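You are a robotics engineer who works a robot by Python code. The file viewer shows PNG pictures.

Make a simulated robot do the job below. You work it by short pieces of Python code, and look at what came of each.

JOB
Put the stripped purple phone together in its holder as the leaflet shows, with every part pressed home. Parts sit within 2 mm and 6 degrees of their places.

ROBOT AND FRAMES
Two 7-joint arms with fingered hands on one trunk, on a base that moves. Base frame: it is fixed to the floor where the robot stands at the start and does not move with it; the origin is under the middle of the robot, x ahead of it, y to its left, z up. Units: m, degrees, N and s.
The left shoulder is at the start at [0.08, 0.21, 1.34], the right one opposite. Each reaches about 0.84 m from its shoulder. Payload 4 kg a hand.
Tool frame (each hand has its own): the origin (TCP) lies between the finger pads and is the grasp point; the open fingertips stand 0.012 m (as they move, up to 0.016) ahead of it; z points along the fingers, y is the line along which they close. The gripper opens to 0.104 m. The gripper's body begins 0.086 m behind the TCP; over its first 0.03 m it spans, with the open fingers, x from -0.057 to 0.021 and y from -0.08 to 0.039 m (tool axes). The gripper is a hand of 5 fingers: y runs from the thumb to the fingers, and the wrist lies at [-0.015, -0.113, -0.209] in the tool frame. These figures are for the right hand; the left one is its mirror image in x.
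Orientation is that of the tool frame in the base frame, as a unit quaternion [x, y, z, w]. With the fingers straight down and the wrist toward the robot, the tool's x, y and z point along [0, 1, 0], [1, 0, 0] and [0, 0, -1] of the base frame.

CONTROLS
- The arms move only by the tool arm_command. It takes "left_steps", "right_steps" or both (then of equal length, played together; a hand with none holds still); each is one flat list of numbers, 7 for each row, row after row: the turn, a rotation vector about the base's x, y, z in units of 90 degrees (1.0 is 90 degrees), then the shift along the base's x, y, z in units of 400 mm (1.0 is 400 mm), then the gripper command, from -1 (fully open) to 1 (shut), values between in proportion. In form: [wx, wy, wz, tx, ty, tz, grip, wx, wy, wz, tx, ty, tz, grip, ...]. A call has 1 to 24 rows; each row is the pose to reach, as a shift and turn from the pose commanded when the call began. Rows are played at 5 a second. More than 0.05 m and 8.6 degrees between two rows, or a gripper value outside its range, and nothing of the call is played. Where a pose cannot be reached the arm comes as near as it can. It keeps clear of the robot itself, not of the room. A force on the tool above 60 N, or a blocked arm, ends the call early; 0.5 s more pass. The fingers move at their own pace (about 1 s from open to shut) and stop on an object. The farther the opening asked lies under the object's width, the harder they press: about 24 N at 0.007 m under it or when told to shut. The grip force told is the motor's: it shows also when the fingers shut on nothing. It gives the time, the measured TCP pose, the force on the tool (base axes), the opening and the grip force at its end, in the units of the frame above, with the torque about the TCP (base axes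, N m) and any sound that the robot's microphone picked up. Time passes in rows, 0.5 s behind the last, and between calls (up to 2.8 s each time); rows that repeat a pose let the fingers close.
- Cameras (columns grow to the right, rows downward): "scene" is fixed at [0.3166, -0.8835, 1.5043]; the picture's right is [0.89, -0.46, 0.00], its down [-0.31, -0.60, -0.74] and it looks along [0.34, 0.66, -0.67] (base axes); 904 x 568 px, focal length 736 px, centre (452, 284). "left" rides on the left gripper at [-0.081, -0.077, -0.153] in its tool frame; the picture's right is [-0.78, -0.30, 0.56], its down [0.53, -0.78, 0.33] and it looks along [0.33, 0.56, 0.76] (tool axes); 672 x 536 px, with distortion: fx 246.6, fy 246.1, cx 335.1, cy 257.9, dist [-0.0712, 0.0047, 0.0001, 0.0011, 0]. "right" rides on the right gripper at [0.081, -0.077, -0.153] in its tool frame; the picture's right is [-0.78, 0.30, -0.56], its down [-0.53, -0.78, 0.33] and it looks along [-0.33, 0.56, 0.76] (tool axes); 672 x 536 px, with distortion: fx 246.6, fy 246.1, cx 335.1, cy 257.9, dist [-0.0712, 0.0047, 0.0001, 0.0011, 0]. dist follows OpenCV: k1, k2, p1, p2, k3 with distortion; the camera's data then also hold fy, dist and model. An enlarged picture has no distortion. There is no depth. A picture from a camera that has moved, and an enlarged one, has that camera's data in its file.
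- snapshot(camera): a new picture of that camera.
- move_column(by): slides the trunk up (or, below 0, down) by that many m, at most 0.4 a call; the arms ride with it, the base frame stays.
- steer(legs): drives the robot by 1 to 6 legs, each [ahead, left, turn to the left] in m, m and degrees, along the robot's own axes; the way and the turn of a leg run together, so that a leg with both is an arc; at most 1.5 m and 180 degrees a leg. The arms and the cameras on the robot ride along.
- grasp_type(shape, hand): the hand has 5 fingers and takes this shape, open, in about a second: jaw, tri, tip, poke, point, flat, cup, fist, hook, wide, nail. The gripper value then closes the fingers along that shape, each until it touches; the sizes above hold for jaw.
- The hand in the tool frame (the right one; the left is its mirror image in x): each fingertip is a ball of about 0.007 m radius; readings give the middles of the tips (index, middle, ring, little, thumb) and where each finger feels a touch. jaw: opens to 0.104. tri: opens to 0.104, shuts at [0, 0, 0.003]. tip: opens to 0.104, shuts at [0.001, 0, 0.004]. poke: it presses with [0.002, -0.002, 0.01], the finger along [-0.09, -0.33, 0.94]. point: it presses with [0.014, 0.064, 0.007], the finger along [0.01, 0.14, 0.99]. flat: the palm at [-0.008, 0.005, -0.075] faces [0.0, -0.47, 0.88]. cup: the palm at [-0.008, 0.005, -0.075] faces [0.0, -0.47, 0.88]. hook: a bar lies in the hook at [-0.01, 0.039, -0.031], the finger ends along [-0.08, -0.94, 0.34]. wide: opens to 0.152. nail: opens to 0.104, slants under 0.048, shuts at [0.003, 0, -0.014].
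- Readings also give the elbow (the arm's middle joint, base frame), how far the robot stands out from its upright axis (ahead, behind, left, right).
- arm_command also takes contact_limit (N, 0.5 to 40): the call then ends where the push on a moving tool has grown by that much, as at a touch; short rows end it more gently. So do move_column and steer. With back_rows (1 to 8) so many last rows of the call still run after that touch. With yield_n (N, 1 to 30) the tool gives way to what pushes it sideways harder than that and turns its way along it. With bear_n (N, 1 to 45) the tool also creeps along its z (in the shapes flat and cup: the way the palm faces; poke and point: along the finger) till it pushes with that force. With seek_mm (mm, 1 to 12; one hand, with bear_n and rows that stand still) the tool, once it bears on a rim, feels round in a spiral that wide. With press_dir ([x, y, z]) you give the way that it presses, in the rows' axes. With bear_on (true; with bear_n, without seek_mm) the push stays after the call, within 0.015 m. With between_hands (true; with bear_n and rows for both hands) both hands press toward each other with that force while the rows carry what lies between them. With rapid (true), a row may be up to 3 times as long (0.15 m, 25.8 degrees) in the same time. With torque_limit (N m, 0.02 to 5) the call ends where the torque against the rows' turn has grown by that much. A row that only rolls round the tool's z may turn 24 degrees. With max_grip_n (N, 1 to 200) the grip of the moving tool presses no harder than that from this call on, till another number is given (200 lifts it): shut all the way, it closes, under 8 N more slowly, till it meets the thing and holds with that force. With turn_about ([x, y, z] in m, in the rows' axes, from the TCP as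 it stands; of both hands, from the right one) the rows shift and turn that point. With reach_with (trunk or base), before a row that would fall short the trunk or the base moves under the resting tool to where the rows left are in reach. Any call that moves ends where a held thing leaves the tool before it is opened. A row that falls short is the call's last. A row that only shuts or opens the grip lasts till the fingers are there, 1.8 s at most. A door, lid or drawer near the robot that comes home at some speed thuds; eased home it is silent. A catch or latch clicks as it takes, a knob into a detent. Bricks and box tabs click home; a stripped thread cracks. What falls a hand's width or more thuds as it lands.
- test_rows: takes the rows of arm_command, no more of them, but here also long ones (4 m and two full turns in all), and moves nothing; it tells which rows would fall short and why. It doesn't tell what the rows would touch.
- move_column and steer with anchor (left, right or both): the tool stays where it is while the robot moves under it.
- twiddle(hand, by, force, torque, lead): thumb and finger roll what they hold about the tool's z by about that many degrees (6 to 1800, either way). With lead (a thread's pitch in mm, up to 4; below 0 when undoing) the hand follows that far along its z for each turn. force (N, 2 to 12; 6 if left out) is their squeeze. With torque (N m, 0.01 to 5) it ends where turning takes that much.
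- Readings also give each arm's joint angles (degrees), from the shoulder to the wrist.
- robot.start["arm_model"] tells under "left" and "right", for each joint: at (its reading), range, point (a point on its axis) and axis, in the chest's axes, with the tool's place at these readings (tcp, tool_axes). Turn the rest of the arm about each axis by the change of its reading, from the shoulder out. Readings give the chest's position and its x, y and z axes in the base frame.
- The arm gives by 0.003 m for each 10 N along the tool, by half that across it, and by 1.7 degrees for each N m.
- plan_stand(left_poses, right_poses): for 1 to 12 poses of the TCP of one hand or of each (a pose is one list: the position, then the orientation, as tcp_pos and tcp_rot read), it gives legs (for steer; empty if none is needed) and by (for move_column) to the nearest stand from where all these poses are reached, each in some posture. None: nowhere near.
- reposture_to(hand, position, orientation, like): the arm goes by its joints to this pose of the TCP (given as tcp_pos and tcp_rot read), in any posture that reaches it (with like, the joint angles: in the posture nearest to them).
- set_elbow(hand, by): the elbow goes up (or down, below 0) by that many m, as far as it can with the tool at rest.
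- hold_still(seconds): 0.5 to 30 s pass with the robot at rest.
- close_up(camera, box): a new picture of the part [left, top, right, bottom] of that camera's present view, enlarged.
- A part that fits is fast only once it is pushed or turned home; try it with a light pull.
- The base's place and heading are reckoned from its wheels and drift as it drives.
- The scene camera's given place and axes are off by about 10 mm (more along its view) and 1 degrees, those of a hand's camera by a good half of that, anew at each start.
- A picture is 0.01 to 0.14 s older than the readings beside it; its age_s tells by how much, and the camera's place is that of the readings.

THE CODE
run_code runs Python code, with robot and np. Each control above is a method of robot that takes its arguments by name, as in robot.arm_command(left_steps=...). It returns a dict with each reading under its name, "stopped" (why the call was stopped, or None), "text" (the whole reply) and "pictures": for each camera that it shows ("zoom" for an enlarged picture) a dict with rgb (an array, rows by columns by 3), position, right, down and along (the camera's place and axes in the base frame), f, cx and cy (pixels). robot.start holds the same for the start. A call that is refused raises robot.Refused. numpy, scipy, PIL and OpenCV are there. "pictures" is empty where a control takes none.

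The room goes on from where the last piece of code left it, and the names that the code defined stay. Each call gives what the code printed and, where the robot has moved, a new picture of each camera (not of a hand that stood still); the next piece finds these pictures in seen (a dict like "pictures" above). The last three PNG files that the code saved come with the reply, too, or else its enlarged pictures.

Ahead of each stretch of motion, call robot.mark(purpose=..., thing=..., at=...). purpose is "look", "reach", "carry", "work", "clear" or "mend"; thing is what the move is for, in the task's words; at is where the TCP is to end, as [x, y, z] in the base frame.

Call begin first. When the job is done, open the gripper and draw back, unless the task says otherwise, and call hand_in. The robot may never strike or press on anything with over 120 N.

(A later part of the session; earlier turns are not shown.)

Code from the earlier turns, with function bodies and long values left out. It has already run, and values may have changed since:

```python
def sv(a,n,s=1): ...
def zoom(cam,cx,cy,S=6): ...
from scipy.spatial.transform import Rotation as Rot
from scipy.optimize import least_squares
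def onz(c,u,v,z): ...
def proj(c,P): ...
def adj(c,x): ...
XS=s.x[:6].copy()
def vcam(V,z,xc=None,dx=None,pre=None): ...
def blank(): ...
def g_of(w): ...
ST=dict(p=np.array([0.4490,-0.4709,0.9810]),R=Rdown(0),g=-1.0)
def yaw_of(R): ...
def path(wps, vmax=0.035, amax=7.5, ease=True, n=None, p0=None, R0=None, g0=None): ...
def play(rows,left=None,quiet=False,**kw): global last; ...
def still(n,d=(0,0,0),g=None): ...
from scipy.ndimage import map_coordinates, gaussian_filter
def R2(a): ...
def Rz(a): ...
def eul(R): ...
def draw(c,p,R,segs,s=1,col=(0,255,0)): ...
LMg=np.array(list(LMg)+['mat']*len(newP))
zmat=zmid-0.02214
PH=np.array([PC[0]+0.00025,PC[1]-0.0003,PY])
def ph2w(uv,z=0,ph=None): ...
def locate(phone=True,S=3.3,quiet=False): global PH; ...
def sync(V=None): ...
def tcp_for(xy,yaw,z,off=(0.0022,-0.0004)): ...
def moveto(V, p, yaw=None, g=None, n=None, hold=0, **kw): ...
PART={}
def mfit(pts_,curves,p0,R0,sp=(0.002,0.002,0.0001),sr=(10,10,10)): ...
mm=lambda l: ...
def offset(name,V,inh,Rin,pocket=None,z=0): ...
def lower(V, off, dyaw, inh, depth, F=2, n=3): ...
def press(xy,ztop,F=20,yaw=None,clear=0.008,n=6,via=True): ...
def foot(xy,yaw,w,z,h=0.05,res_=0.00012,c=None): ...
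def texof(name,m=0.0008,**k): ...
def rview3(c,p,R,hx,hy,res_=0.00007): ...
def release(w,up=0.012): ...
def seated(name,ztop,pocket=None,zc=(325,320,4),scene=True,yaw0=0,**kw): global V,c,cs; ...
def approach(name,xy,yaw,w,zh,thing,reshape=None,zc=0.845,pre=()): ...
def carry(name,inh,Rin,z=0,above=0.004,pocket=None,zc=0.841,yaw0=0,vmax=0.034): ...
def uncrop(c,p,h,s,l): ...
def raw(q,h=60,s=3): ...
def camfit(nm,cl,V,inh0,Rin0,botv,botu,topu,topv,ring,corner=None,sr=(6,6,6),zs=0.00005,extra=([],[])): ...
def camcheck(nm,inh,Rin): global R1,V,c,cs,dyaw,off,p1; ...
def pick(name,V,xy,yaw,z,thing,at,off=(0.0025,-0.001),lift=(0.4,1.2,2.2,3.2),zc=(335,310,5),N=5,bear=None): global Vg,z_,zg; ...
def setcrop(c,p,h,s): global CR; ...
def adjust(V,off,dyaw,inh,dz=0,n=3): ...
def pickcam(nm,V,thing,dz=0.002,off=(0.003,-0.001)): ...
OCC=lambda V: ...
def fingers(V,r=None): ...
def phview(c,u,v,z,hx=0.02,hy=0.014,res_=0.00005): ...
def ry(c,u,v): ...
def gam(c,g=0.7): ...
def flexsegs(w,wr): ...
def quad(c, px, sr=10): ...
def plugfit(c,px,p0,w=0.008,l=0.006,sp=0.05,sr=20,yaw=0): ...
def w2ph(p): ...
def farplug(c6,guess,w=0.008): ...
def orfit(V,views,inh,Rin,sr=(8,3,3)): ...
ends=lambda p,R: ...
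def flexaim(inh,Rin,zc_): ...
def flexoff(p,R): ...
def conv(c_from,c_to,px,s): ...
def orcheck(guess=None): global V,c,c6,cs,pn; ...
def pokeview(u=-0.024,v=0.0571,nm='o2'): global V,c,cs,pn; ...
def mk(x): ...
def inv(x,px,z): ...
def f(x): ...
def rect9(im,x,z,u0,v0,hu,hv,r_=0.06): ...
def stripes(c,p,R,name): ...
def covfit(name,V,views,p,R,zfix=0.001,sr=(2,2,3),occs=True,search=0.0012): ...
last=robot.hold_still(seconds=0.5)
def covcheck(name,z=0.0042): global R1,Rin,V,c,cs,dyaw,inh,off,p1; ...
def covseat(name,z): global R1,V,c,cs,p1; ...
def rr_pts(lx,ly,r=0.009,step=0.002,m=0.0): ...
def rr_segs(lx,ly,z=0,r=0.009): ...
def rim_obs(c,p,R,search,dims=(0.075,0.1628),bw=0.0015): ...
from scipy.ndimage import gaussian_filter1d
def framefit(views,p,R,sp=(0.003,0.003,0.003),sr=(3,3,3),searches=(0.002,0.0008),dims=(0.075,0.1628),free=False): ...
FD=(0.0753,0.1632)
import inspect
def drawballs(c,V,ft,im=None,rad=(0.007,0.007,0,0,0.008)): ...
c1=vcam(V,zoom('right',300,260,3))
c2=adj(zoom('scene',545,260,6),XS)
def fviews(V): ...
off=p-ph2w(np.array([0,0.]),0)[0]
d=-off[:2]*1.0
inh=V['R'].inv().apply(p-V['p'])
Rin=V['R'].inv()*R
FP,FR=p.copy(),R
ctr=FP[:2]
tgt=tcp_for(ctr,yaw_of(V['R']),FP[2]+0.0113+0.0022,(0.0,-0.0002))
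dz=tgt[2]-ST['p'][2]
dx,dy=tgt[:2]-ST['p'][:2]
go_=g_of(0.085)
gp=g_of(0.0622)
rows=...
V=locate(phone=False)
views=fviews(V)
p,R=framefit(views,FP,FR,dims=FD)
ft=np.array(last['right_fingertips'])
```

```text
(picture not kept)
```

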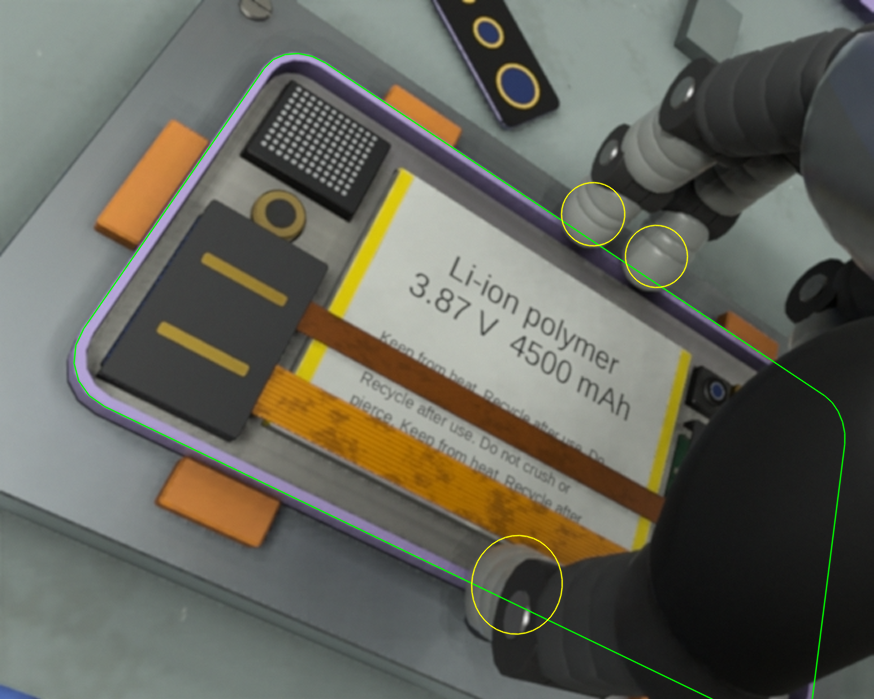

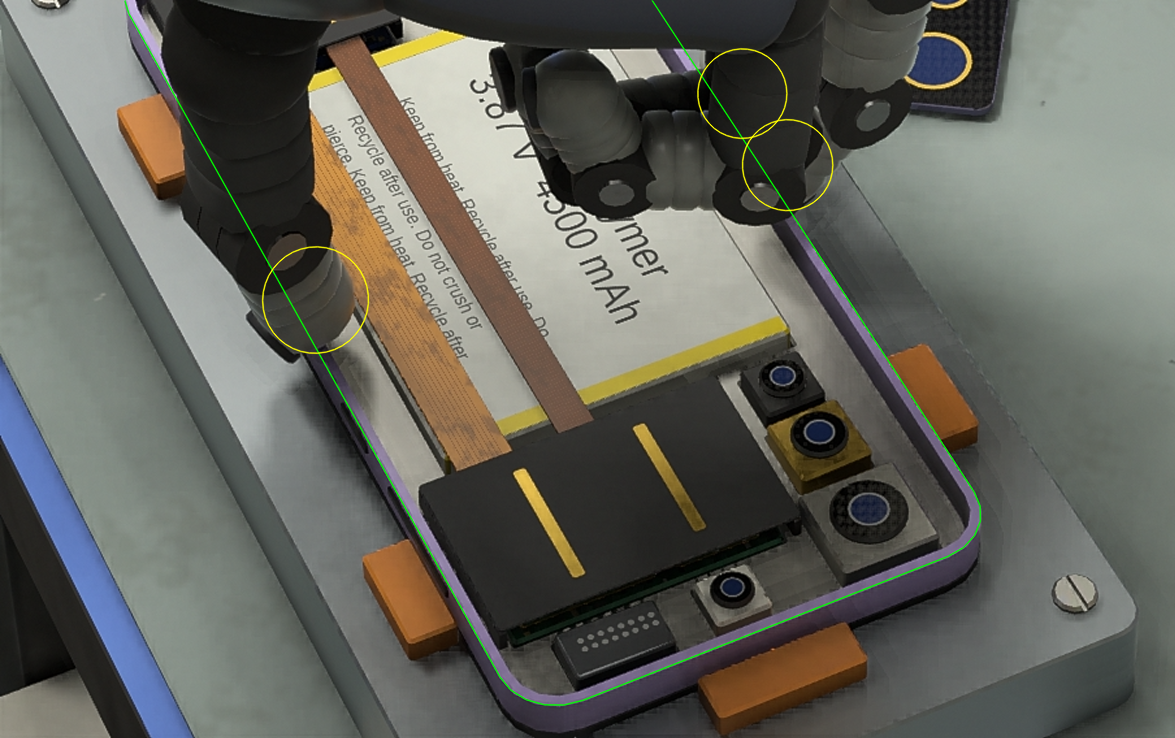

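```python
FSEAT=(p.copy(),R);Vpress=V
zb=[adj(zoom('scene',650,385,4.5),XS),adj(zoom('scene',610,350,12),XS),adj(zoom('scene',680,420,10),XS),vcam(V,zoom('right',425,200,6))]
sv(zb[0]['rgb'],'a.png',1.4);sv(zb[2]['rgb'],'b.png',1.4);sv(zb[3]['rgb'],'c.png',1.4)
```

```text
at 351 s; pictures: a.png, b.png, c.png
```

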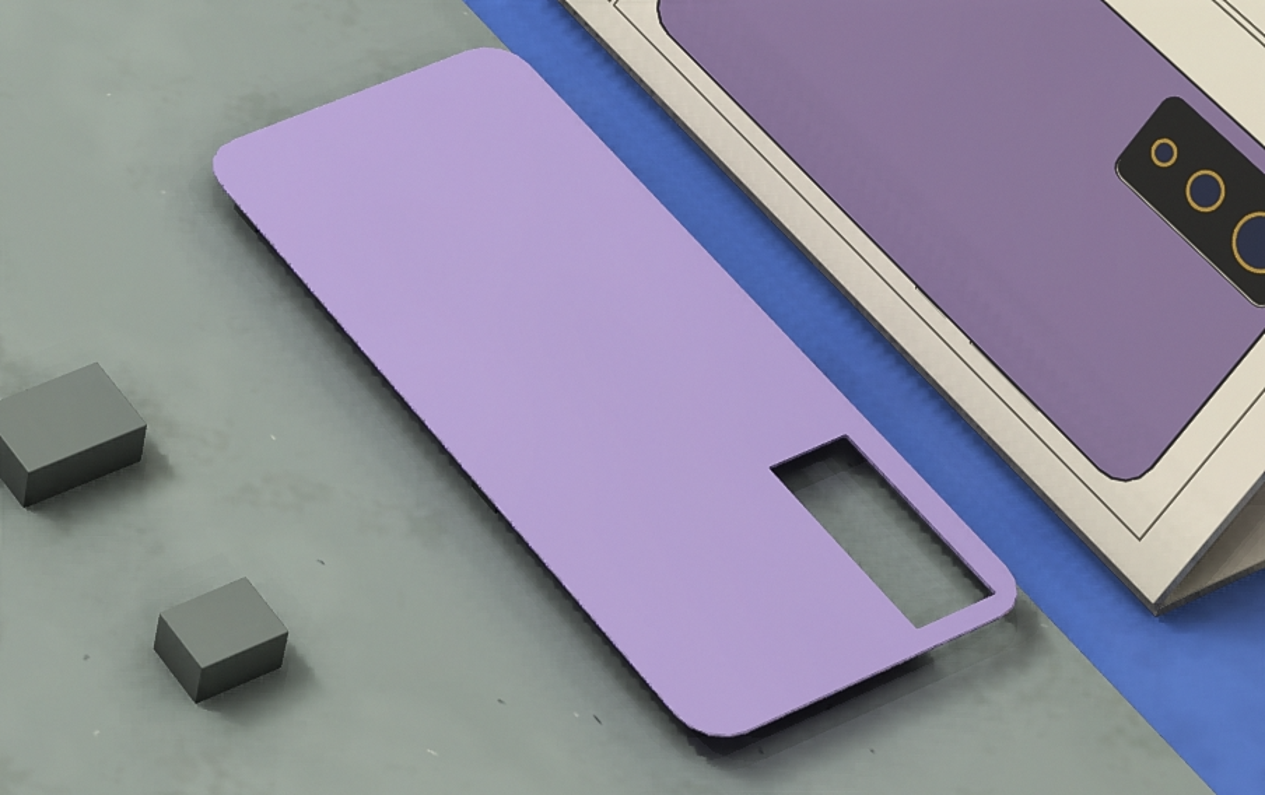

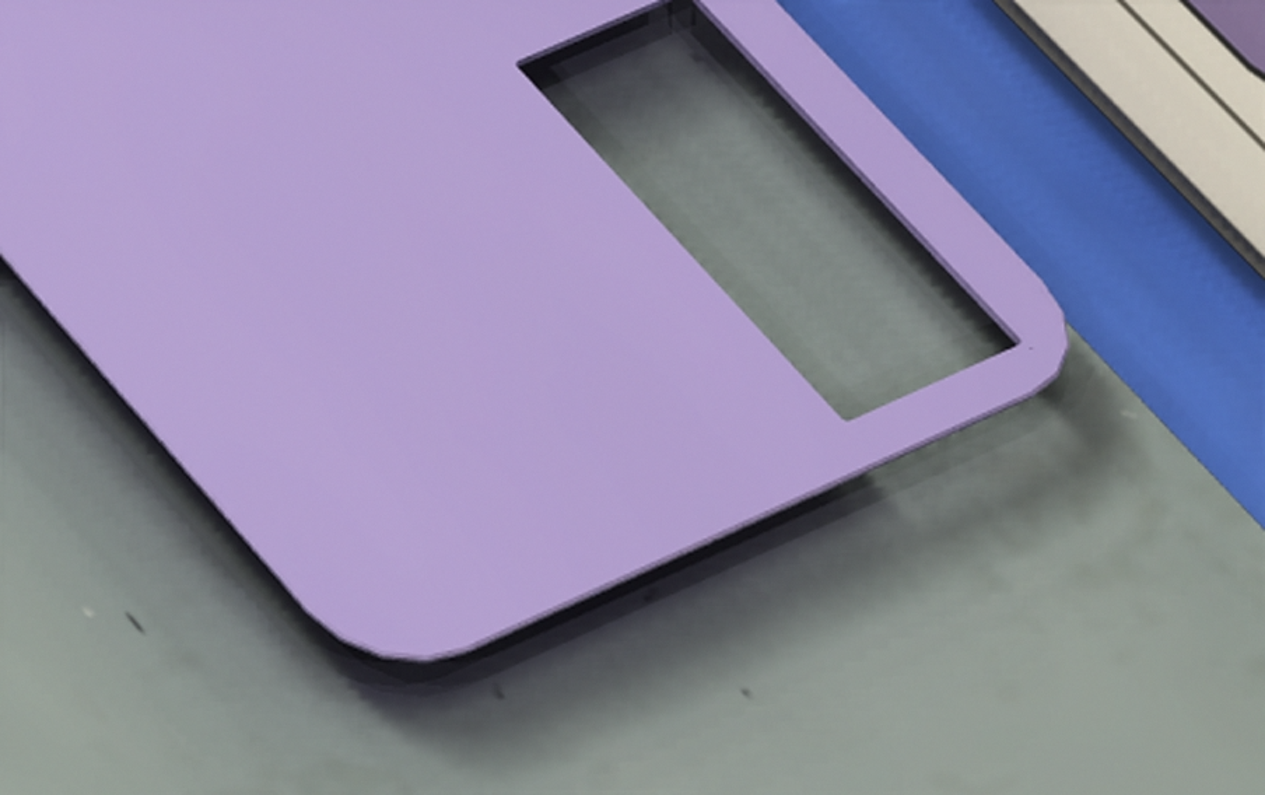

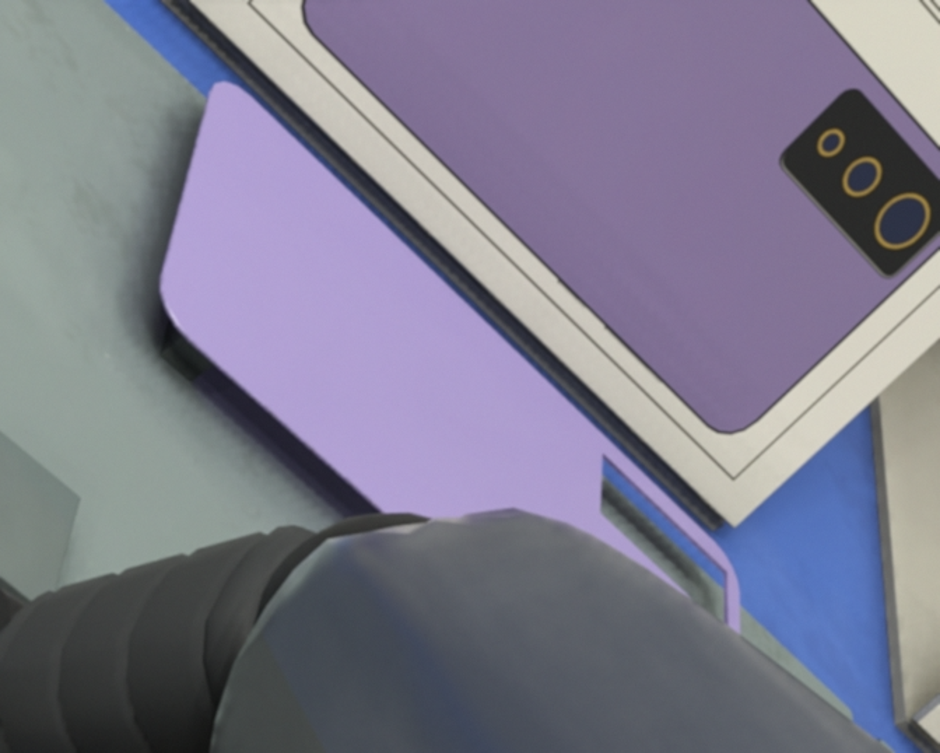

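```python
def back_pts(D,step=0.002):
    lx,ly,u0,u1,v0,v1=D;P=[];N=[];K=[]
    def seg(a,b,n,k):
        a=np.array(a);b=np.array(b);m=int(np.linalg.norm(b-a)/step)
        for t in np.linspace(0,1,m): P.append([*(a+(b-a)*t),0]);N.append([*n,0]);K.append(k)
    r=0.011
    seg((lx/2,-ly/2+r),(lx/2,ly/2-r),(1,0),0);seg((-lx/2,-ly/2+r),(-lx/2,ly/2-r),(-1,0),1)
    seg((-lx/2+r,ly/2),(lx/2-r,ly/2),(0,1),2);seg((-lx/2+r,-ly/2),(lx/2-r,-ly/2),(0,-1),3)
    e=0.002
    seg((u0,v0+e),(u0,v1-e),(1,0),4);seg((u1,v0+e),(u1,v1-e),(-1,0),5);seg((u0+e,v0),(u1-e,v0),(0,1),6);seg((u0+e,v1),(u1-e,v1),(0,-1),7)
    return np.array(P),np.array(N,float),np.array(K)
def back_obs(c,p,R,D,search,occ=()):
    P,N,K=back_pts(D);W=p+R.apply(P);uv=proj(c,W);H,Wd=c['rgb'].shape[:2]
    ok=(uv[:,0]>12)&(uv[:,0]<Wd-12)&(uv[:,1]>12)&(uv[:,1]<H-12)&((W-c['position'])@c['along']>0.05)
    st=0.00004;ds=np.arange(-search-0.0006,search+0.0006+1e-9,st);out=[];lo=15
    for j in np.where(ok)[0]:
        t=np.array([-N[j,1],N[j,0],0]);I=0
        for a in(-0.0005,0,0.0005):
            q=proj(c,p+R.apply(P[j]+t*a+ds[:,None]*N[j]));I=I+np.stack([map_coordinates(c['rgb'][...,ch],q.T[::-1],order=1,mode='nearest',output=np.float32) for ch in range(3)],1)/3
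        q=proj(c,p+R.apply(P[j]+ds[:,None]*N[j]));ref=I[:5].mean(0)
        if not((min(ref[0],ref[2])-ref[1])>8 and ref.mean()>100): continue
        d=np.linalg.norm(I-ref,axis=1);g=np.gradient(gaussian_filter1d(d,1.5))
        m=np.where(d>25)[0]
        if not len(m) or m[0]>len(ds)-lo or m[0]<8: continue
        a=max(m[0]-6,0);m=a+np.argmax(g[a:m[0]+8]);w=np.clip(g-0.6*g[m],0,None)*(abs(np.arange(len(ds))-m)<6)
        out.append((P[j],N[j],K[j],(q*w[:,None]).sum(0)/w.sum()))
    return out
def backfit(views,p,R,D,sp=(0.003,0.003,0.003),sr=(3,3,3),searches=(0.002,0.0008),free=False,quiet=False):
    x=np.zeros(12);p0,R0,D0=p,R,np.array(D)
    dK=np.zeros((8,6,3));dK[0,0,0]=.5;dK[1,0,0]=-.5;dK[2,1,1]=.5;dK[3,1,1]=-.5;dK[4,2,0]=1;dK[5,3,0]=1;dK[6,4,1]=1;dK[7,5,1]=1
    for srch in searches:
        D=D0+x[6:];xs=x.copy();O=[back_obs(c,p,R,D,srch) for c in views]
        def f(x,split=False):
            pp=p0+x[:3];RR=R0*Rot.from_rotvec(x[3:6]);r=[]
            for c,o in zip(views,O):
                if not o: r.append(np.zeros(0));continue
                P,N,K,U=[np.array([a[i] for a in o]) for i in range(4)];P=P+np.einsum('kij,i->kj',dK[K],x[6:]-xs[6:]);T=np.c_[-N[:,1],N[:,0],N[:,2]]
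                W=pp+RR.apply(P);A=proj(c,W);t=proj(c,W+RR.apply(T)*1e-4)-A;t/=np.linalg.norm(t,axis=1)[:,None];s=c['f']/((W-c['position'])@c['along'])
                r.append(((U-A)[:,0]*t[:,1]-(U-A)[:,1]*t[:,0])/s/0.0001)
            return r if split else np.concatenate(r+[x[:3]/sp,x[3:6]/np.radians(sr),x[6:]/(0.004 if free else 1e-6)])
        s=least_squares(f,x,loss='cauchy',x_scale=[1e-4]*3+[1e-3]*3+[1e-4]*6);x=s.x;p=p0+x[:3];R=R0*Rot.from_rotvec(x[3:6])
    if not quiet: print('back',[(len(r),round(float(np.median(abs(r))),2)) for r in f(x,True) if len(r)],'D',np.round((D0+x[6:])*1000,2),np.round(p,5),eul(R))
    return p,R,D0+x[6:]
def back_segs(D,z=0):
    lx,ly,u0,u1,v0,v1=D;Q=np.array([[u0,v0,z],[u1,v0,z],[u1,v1,z],[u0,v1,z]])
    return rr_segs(lx,ly,z)+[(Q[i],Q[(i+1)%4],0) for i in range(4)]
c=zb[0]
wc=np.array([[770,467],[847,435],[997,593],[918,629]])/1.4
zt=zmat+0.0078
print([np.round(onz(c,*q,zt) if False else onz(c,q,zt),4) for q in wc])
```

```text
Traceback (most recent call last):
  File "code193", line 50, in <module>
    print([np.round(onz(c,*q,zt) if False else onz(c,q,zt),4) for q in wc])
                                               ~~~^^^^^^^^
TypeError: onz() missing 1 required positional argument: 'z'
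at 351 s; pictures: none, as the robot has not moved
```

```python
WC=np.array([onz(c,q[0],q[1],zt) for q in wc]);print(WC)
e1=np.array([onz(c,q[0]/1.4,q[1]/1.4,zt) for q in ((240,207),(670,703),(540,70),(1003,566),(240,137),(465,51),(750,730),(1000,614))]);print(e1)
```

```text
[[ 0.8192 -0.4871  0.8104]
 [ 0.8376 -0.4877  0.8104]
 [ 0.8368 -0.5303  0.8104]
 [ 0.818  -0.53    0.8104]]
[[ 0.7686 -0.3847  0.8104]
 [ 0.7664 -0.5221  0.8104]
 [ 0.8469 -0.3815  0.8104]
 [ 0.8422 -0.526   0.8104]
 [ 0.7801 -0.3686  0.8104]
 [ 0.8365 -0.3698  0.8104]
 [ 0.7754 -0.5336  0.8104]
 [ 0.8339 -0.5343  0.8104]]
at 351 s; pictures: none, as the robot has not moved
```

```python
pb=np.array([0.8060,-0.4518,zt]);Rb=Rz(-1.2)
w=Rb.inv().apply(WC-pb);D=[0.0769,0.1648,w[[0,3],0].mean(),w[[1,2],0].mean(),w[[2,3],1].mean(),w[[0,1],1].mean()];print(D)
vb=[adj(zoom('scene',650,385,4.5),XS),adj(zoom('scene',620,360,7),XS),adj(zoom('scene',675,410,7),XS),zb[3]]
pb,Rb,BD=backfit(vb,pb,Rb,D,sr=(0.05,0.05,3),searches=(0.002,0.001,0.0006),free=True)
print(pb[2]-zmat)
sv(draw(vb[0],pb,Rb,back_segs(BD),1.4),'a.png');sv(draw(vb[3],pb,Rb,back_segs(BD),1.4),'b.png')
c=adj(zoom('scene',662,432,24),XS);sv(draw(c,pb,Rb,back_segs(BD)+rr_segs(BD[0],BD[1],-0.001),1.4),'c.png')
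```

```text
[0.0769, 0.1648, np.float64(0.013773212639015115), np.float64(0.032384566983297135), np.float64(-0.07790477054722902), np.float64(-0.03515188180187734)]
back [(248, 0.19), (127, 0.18), (155, 0.12), (172, 0.32)] D [ 77.24 164.84  13.82  32.8  -78.   -35.06] [ 0.8046 -0.4524  0.812 ] [-1.35  0.1  -0.11]
0.009347835565300167
at 351 s; pictures: a.png, b.png, c.png
```

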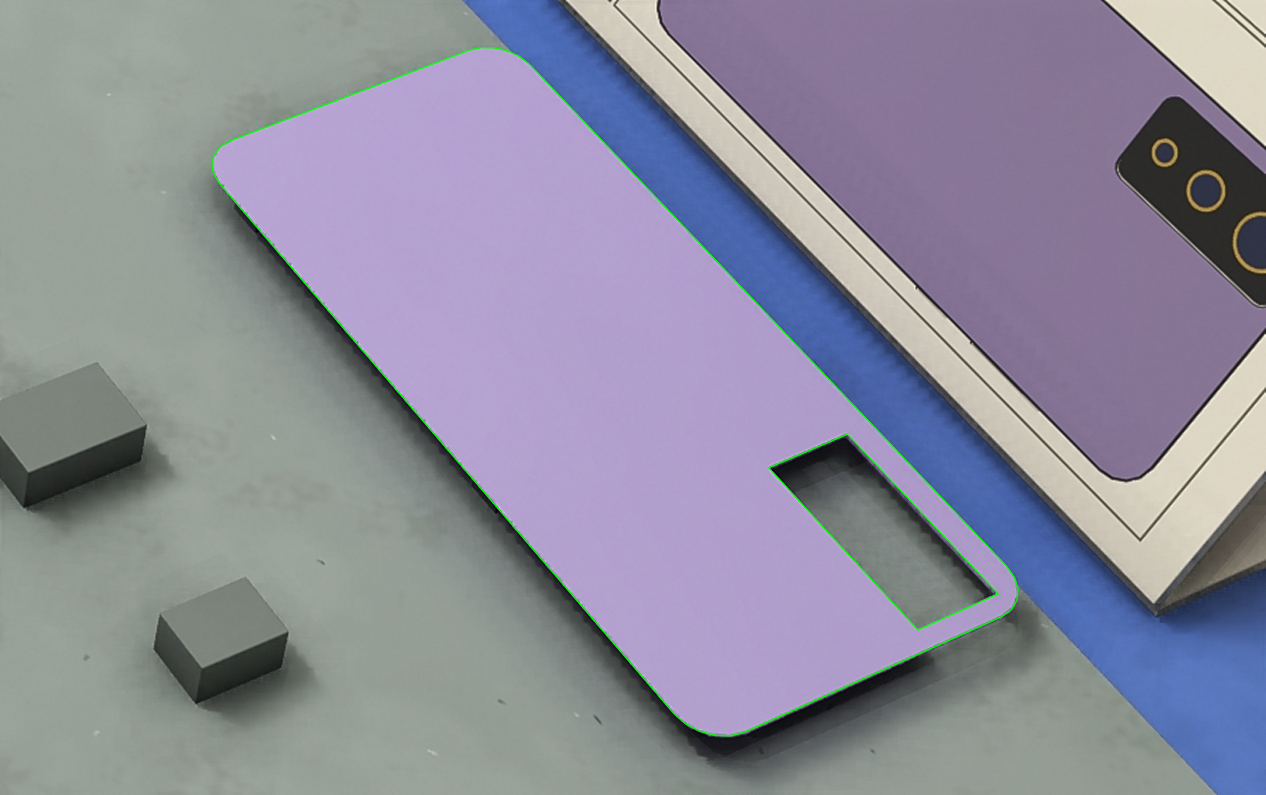

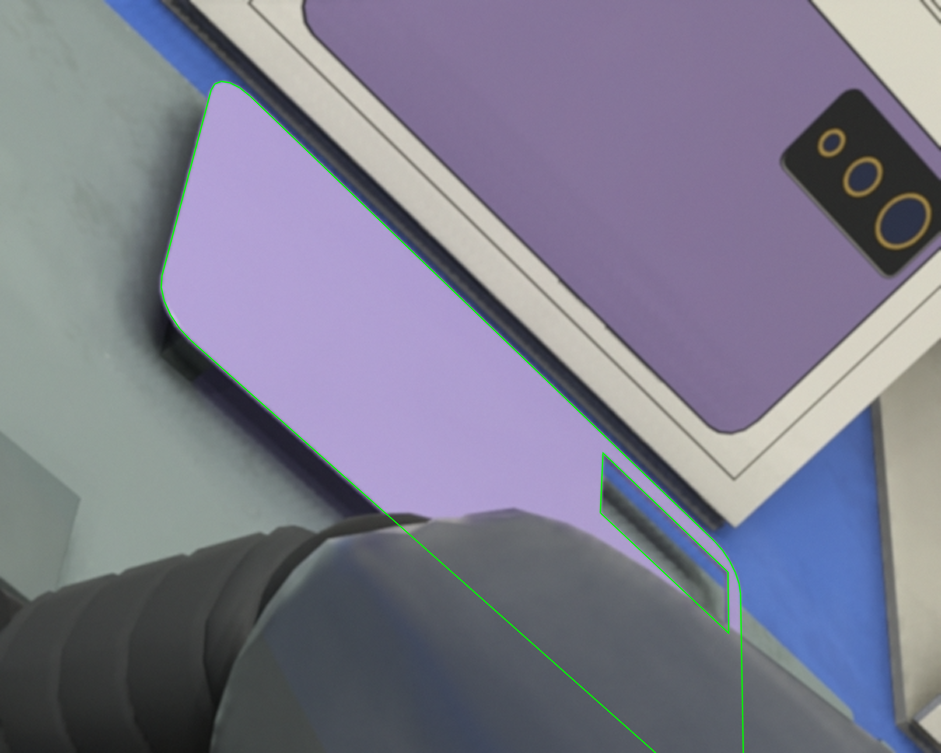

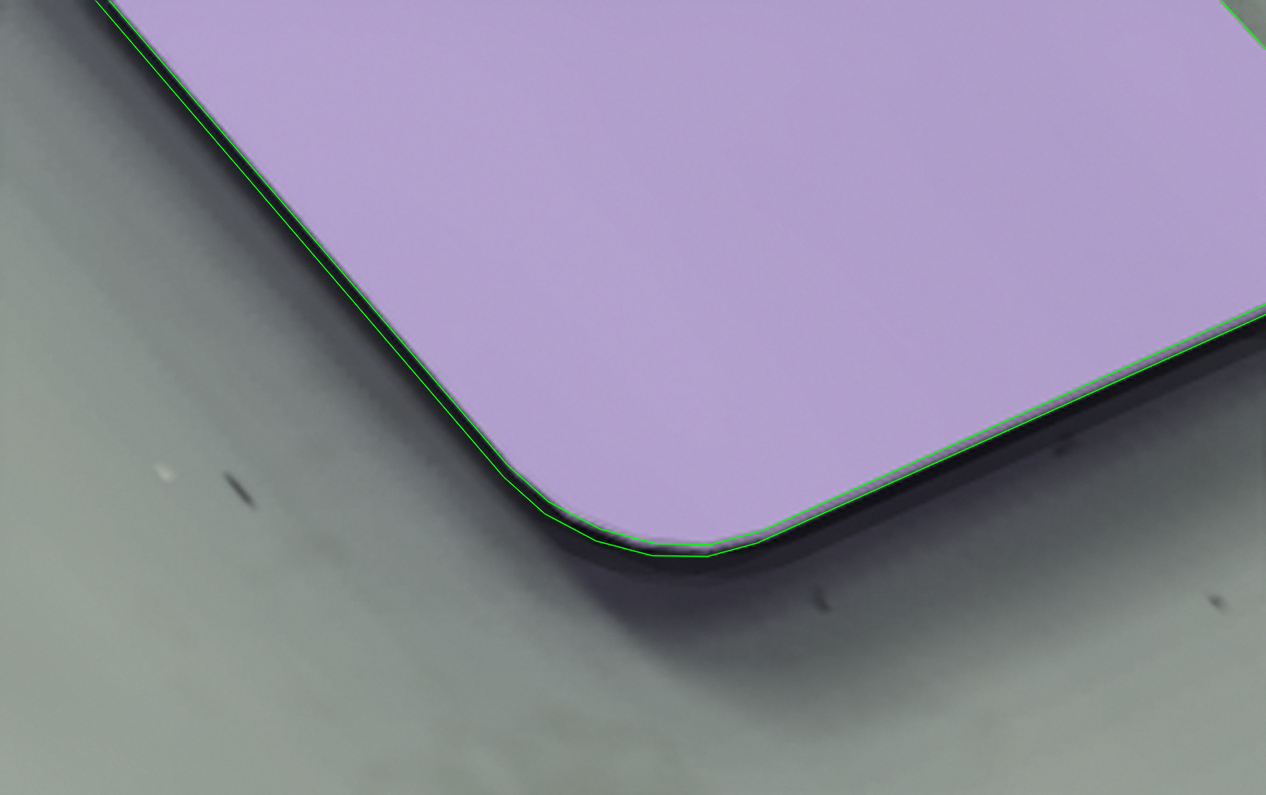

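```python
c=zb[0]
print('leaflet edge',[np.round(onz(c,q[0]/1.4,q[1]/1.4,zmat-0.002),4) for q in ((562,5),(860,312),(1156,614))])
print('mat edge',[np.round(onz(c,q[0]/1.4,q[1]/1.4,zmat),4) for q in ((465,3),(1030,603),(1210,790))])
c1=vcam(V,zoom('right',405,185,14));sv(gam(c1['rgb'],0.5) if len(inspect.signature(gam).parameters)>1 else gam(c1['rgb']),'a.png',1.5)
c2=adj(zoom('scene',630,400,9),XS);sv(gam(c2['rgb'],0.45),'b.png',1.4)
PART['back']=dict(p=pb,yaw=eul(Rb)[0],lx=BD[0],ly=BD[1],h=0.0008)
print(set(LMg))
```

```text
leaflet edge [array([ 0.8709, -0.361 ,  0.8006]), array([ 0.8688, -0.4586,  0.8006]), array([ 0.8674, -0.5431,  0.8006])]
mat edge [array([ 0.8513, -0.3524,  0.8026]), array([ 0.8466, -0.5311,  0.8026]), array([ 0.846 , -0.5786,  0.8026])]
Traceback (most recent call last):
  File "code196", line 4, in <module>
    c1=vcam(V,zoom('right',405,185,14));sv(gam(c1['rgb'],0.5) if len(inspect.signature(gam).parameters)>1 else gam(c1['rgb']),'a.png',1.5)
                                           ~~~^^^^^^^^^^^^^^^
  File "code123", line 3, in gam
    cc=dict(c);cc['rgb']=(255*(cc['rgb']/255.)**g).astype(np.uint8);return cc
ValueError: dictionary update sequence element #0 has length 672; 2 is required
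at 351 s; pictures: 1682_zoom.png
```

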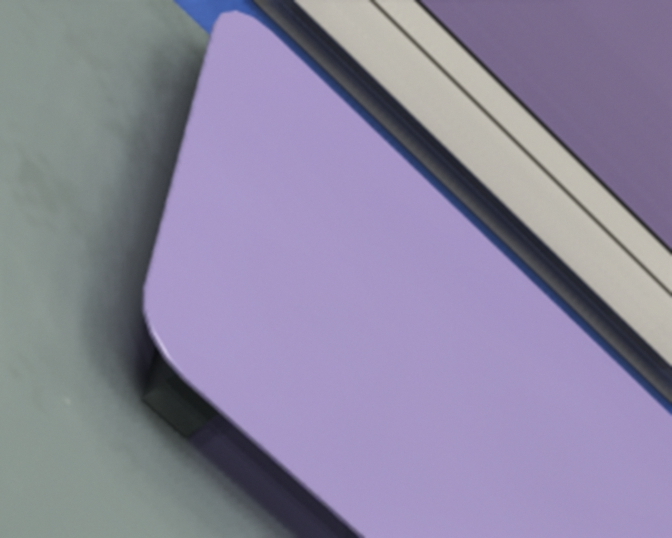

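```python
sv(gam(c1,0.45)['rgb'],'a.png',1.5)
c2=adj(zoom('scene',630,400,7),XS);sv(gam(c2,0.4)['rgb'],'b.png',1.4)
PART['back']=dict(p=pb,yaw=eul(Rb)[0],lx=BD[0],ly=BD[1],h=0.0008)
print(set(LMg))
print([np.round(onz(c1,*q,zmat),4) for q in((143,400),(189,436))])
```

```text
{np.str_('sub'), np.str_('screw'), np.str_('glass'), np.str_('covS'), np.str_('bat'), np.str_('mat'), np.str_('big'), np.str_('covB'), np.str_('shS'), np.str_('shB'), np.str_('mid'), np.str_('gold'), np.str_('white'), np.str_('black'), np.str_('main'), np.str_('vib')}
[array([ 0.7727, -0.3795,  0.8026]), array([ 0.7733, -0.3875,  0.8026])]
at 351 s; pictures: a.png, b.png
```

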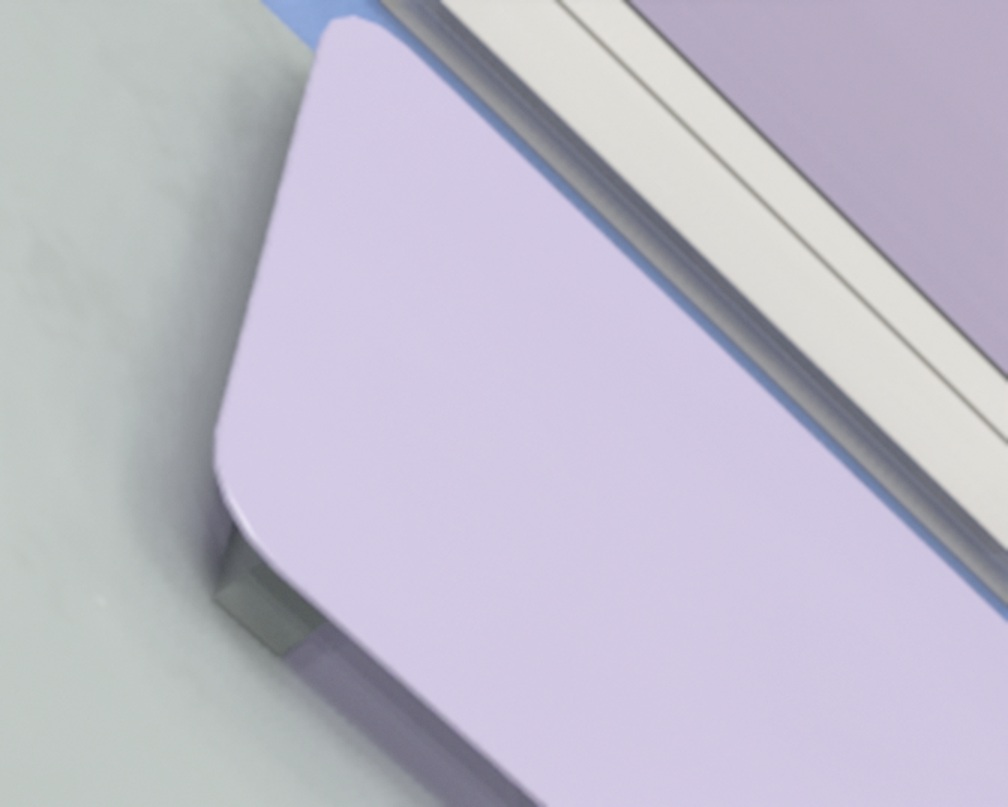

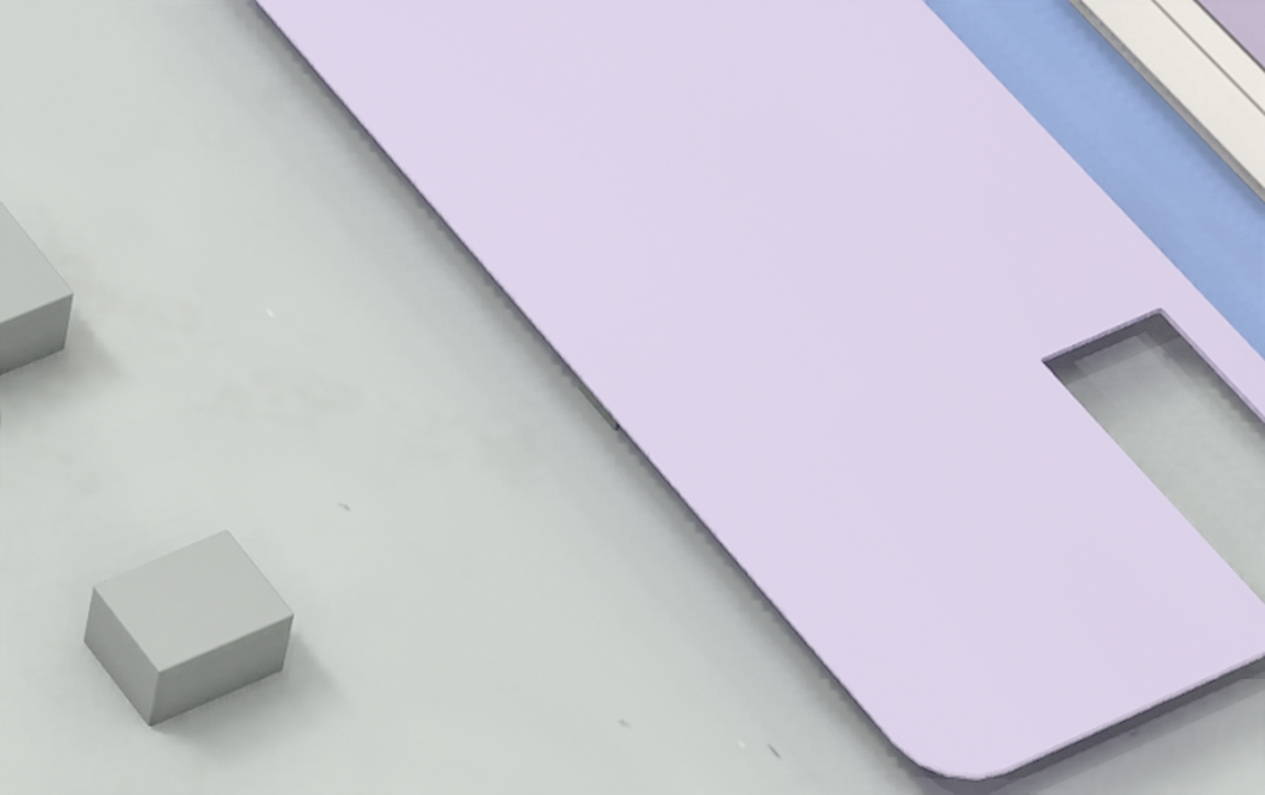

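```python
sync(V);ST['p'][2]-=0.00048*14;ST['p'][:2]=[0.5560,-0.3299]
B_=PART['back']
gxy=B_['p'][:2]+R2(B_['yaw'])@np.array([0,0.0036])
tp=tcp_for(gxy,B_['yaw'],0.8265,(0.0,-0.0008));print(tp,yaw_of(ST['R']))
robot.mark(purpose='reach',thing='back',at=[float(tp[0]),float(tp[1]),0.8152])
d=tp[:2]-ST['p'][:2];d/=np.linalg.norm(d);g1=g_of(0.086)
wps=[(np.r_[ST['p'][:2],0.846],None,None),(np.r_[ST['p'][:2]+d*0.03,0.856],None,None),(np.r_[tp[:2]-d*0.09,0.850],B_['yaw'],g1),(np.r_[tp[:2]-d*0.012,0.838],None,g1),(tp,None,g1)]
rows=path(wps,vmax=0.03);print(np.round(rows[:,3:6]*1000+ST['p']*1000,1))
rows=np.r_[[[0,0,0,0,0,0.006,ST['g']]],rows]
r=play(rows,max_grip_n=5)
V=locate(phone=False);blank()
```

```text
[ 0.8055 -0.4489  0.8265] -0.8619352442018094
[[ 556.  -329.9  845.4]
 [ 577.3 -340.   853.8]
 [ 599.8 -350.8  855.3]
 [ 622.7 -361.7  854.3]
 [ 645.6 -372.6  853.3]
 [ 668.5 -383.5  852.4]
 [ 691.4 -394.5  851.4]
 [ 714.3 -405.4  850.4]
 [ 737.1 -416.2  847.8]
 [ 759.7 -427.   844. ]
 [ 782.4 -437.8  840.1]
 [ 798.9 -445.7  833.5]
 [ 805.5 -448.9  826.5]]
stop: None | t 354.1 pos [0.8055, -0.4494, 0.8247] cmd [ 0.8055 -0.4489  0.8265] yaw -1.1 F [-0.3, -0.1, 0.1] w 0.0856 gf 0.1 tips [0.0092, 0.0495, 0.0037] [0.0004, -0.0507, 0.0032]
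   > right joints allow a turn about the tool's z of: [80.0, -40.0]
fit [(22, 0.14)] tool [ 0.8053 -0.45    0.8255] yaw -1.24 z [-0.0066  0.0042] | phone [-0.08  0.13 -0.03]
at 354 s; pictures: scene, right, z.png
```

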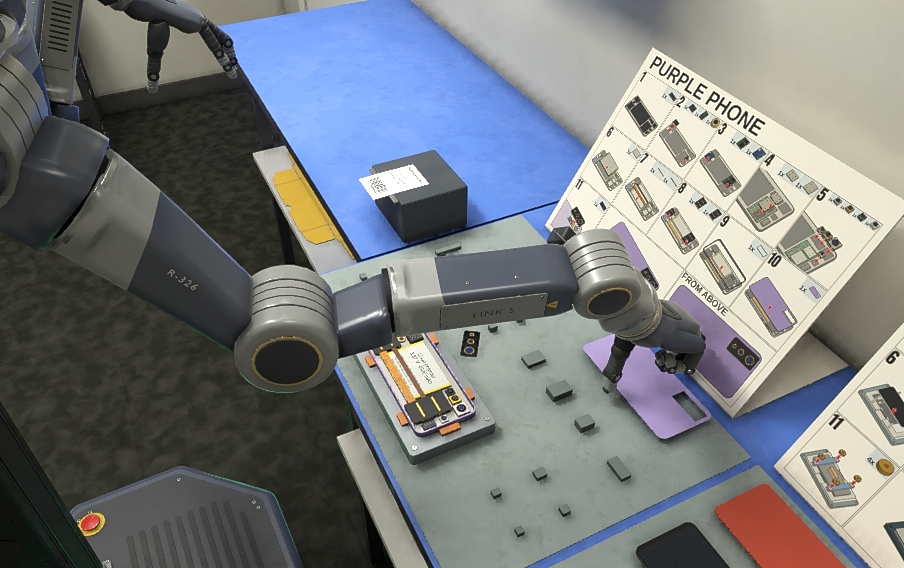

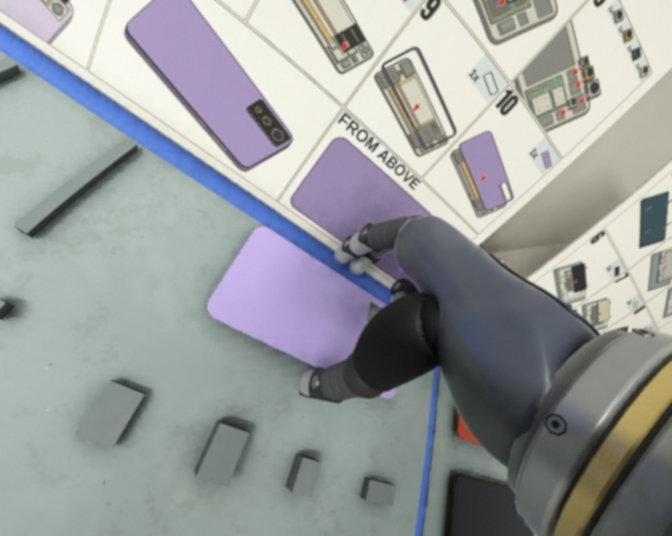

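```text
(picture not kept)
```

```python
def bviews(V,sx,sy): return [vcam(V,zoom('right',275,265,4)),vcam(V,zoom('right',275,325,4)),adj(zoom('scene',sx,sy,5.5),XS)]
views=bviews(V,650,385)
pb,Rb,BD=backfit(views+vb[:3],pb,Rb,BD,sr=(0.3,0.3,3),searches=(0.0012,0.0006),free=True)
print('in tool',V['R'].inv().apply(pb-V['p']))
ft=np.array(last['right_fingertips'])
sv(drawballs(views[2],V,ft,draw(views[2],pb,Rb,back_segs(BD),1.3)),'a.png')
c=vcam(V,zoom('right',295,300,3));sv(drawballs(c,V,ft,draw(c,pb,Rb,back_segs(BD),1.3)),'b.png')
c=adj(zoom('scene',420,383,4.8),XS)
p,R=framefit([c],*FSEAT,dims=FD,sp=(0.001,0.001,0.00002),sr=(0.01,0.01,1));print(w2ph(p),eul(R)[0]-PH[2]);FSEAT2=(p,R)
sv(c['rgb'],'c.png',1.6)
```

```text
back [(77, 0.12), (72, 0.17), (185, 0.23), (248, 0.18), (126, 0.16), (155, 0.13)] D [ 77.07 164.93  13.78  32.7  -77.87 -34.96] [ 0.8049 -0.4524  0.8116] [-1.26 -0.14  0.  ]
in tool [-0.0024 -0.0003  0.0139]
rim [(216, 0.03)] bw 1.80 dims [ 75.3 163.2] [ 0.5566 -0.3295  0.8294] [-1.14  0.01 -0.04]
[0.4529 0.4795 4.6506] 0.17193524420180673
at 354 s; pictures: a.png, b.png, c.png
```

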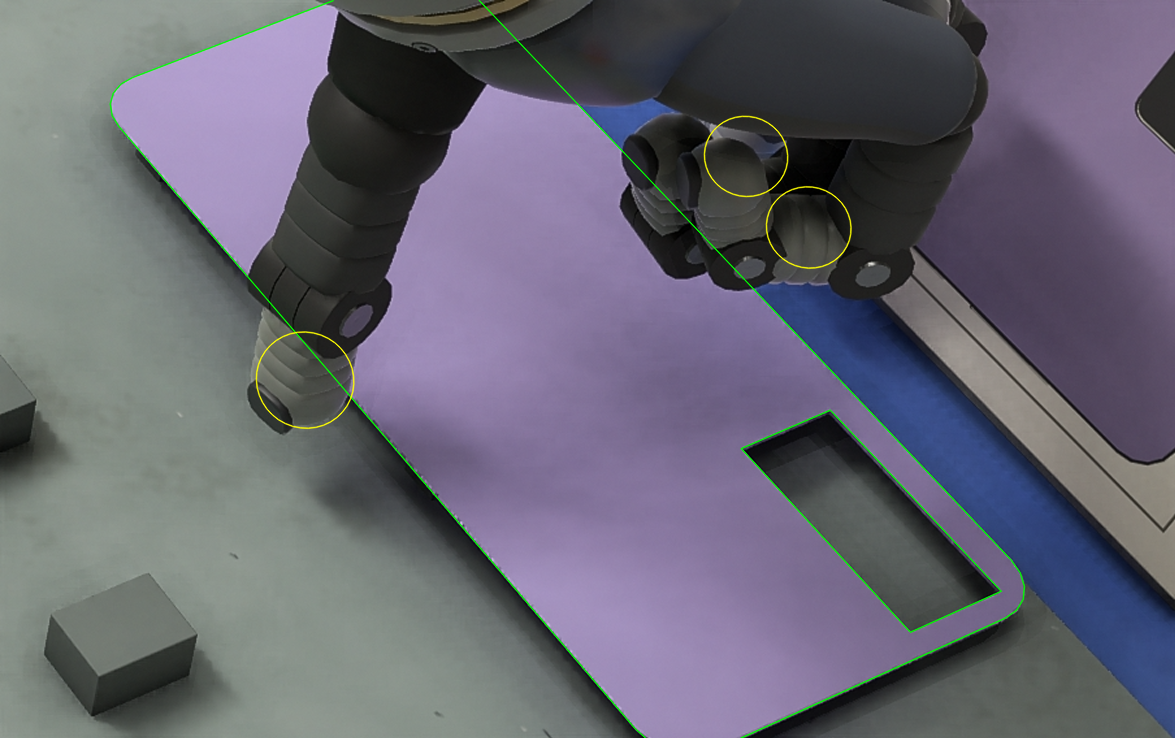

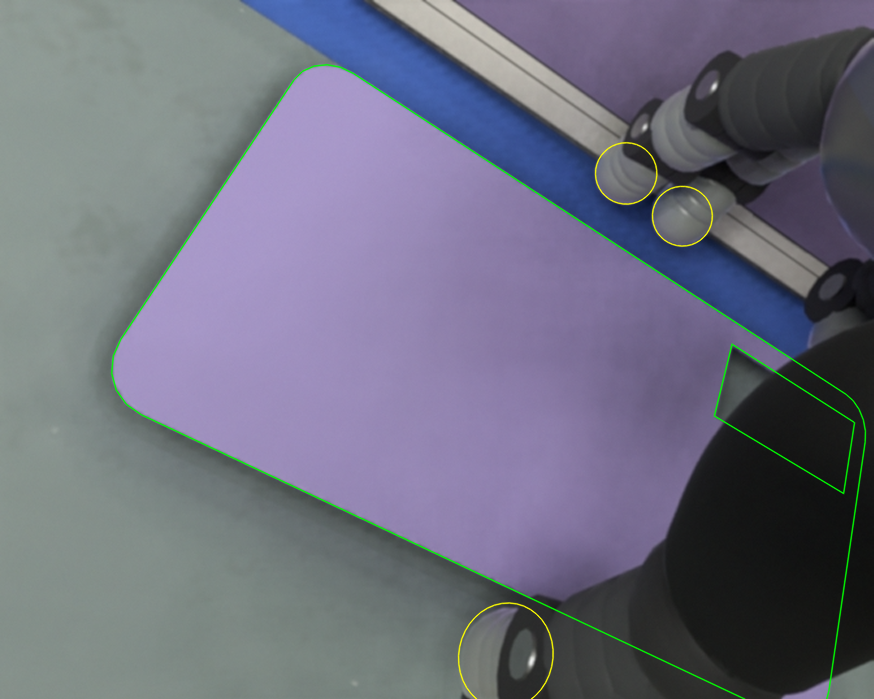

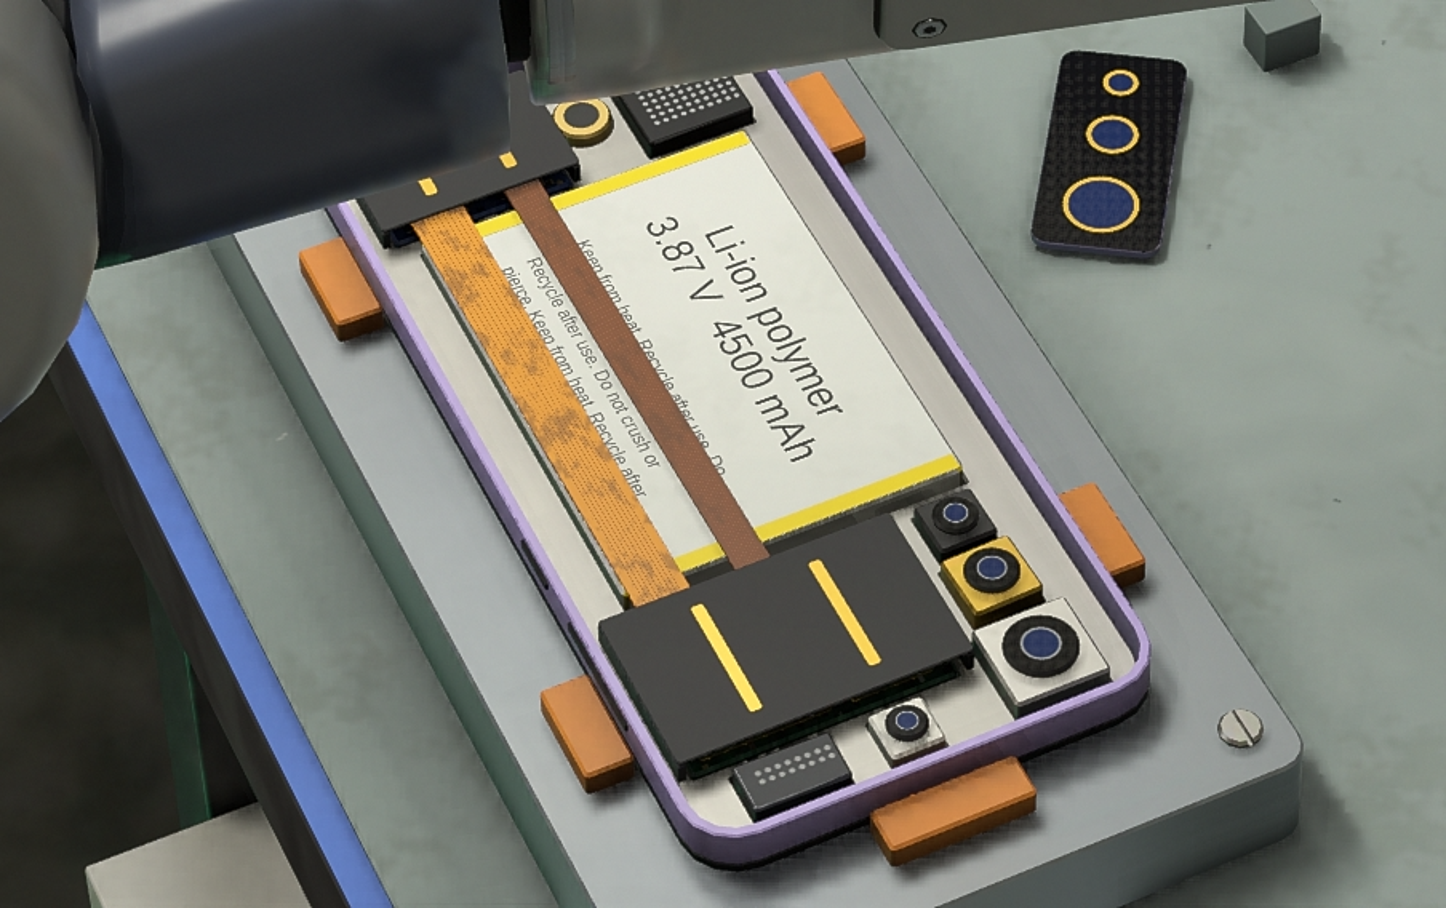

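```python
B_.update(p=pb,yaw=eul(Rb)[0])
gxy=pb[:2]+R2(B_['yaw'])@np.array([0,0.0036])
tp=tcp_for(gxy,yaw_of(V['R']),0.8148,(0.0,-0.0009));print(tp)
r=moveto(V,tp,n=3,vmax=0.004,contact_limit=4)
V=locate(phone=False);blank()
views=bviews(V,650,385)
p,R,_=backfit(views,pb,Rb,BD,searches=(0.0012,0.0006))
print('in tool',V['R'].inv().apply(p-V['p']),last['right_fingertips'])
ft=np.array(last['right_fingertips'])
sv(drawballs(views[2],V,ft,draw(views[2],p,R,back_segs(BD),1.3)),'a.png')
c=vcam(V,zoom('right',295,310,3));sv(drawballs(c,V,ft,draw(c,p,R,back_segs(BD),1.3)),'b.png')
```

```text
[ 0.8059 -0.4488  0.8148]
stop: None | t 355.1 pos [0.8049, -0.4474, 0.8146] cmd [ 0.8059 -0.4488  0.8148] yaw -1.1 F [0.3, 1.0, 0.6] w 0.0856 gf 0.1 tips [0.0092, 0.0495, 0.0037] [0.0004, -0.0507, 0.0032]
   > right joints allow a turn about the tool's z of: [80.0, -40.0]
fit [(22, 0.17)] tool [ 0.8057 -0.4481  0.8139] yaw -1.23 z [-0.0061  0.0031] | phone [-0.08  0.13 -0.03]
back [(72, 0.26), (60, 0.19), (168, 0.25)] D [ 77.07 164.93  13.78  32.7  -77.87 -34.96] [ 0.805  -0.4523  0.8115] [-1.19 -0.18  0.12]
in tool [-0.0043 -0.0006  0.0024] [[0.0092, 0.0495, 0.0037], [-0.0085, 0.049, 0.0043], [-0.0246, -0.0071, -0.0567], [-0.0369, -0.0088, -0.0621], [0.0004, -0.0507, 0.0032]]
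at 355 s; pictures: scene, right, z.png, a.png, b.png
```

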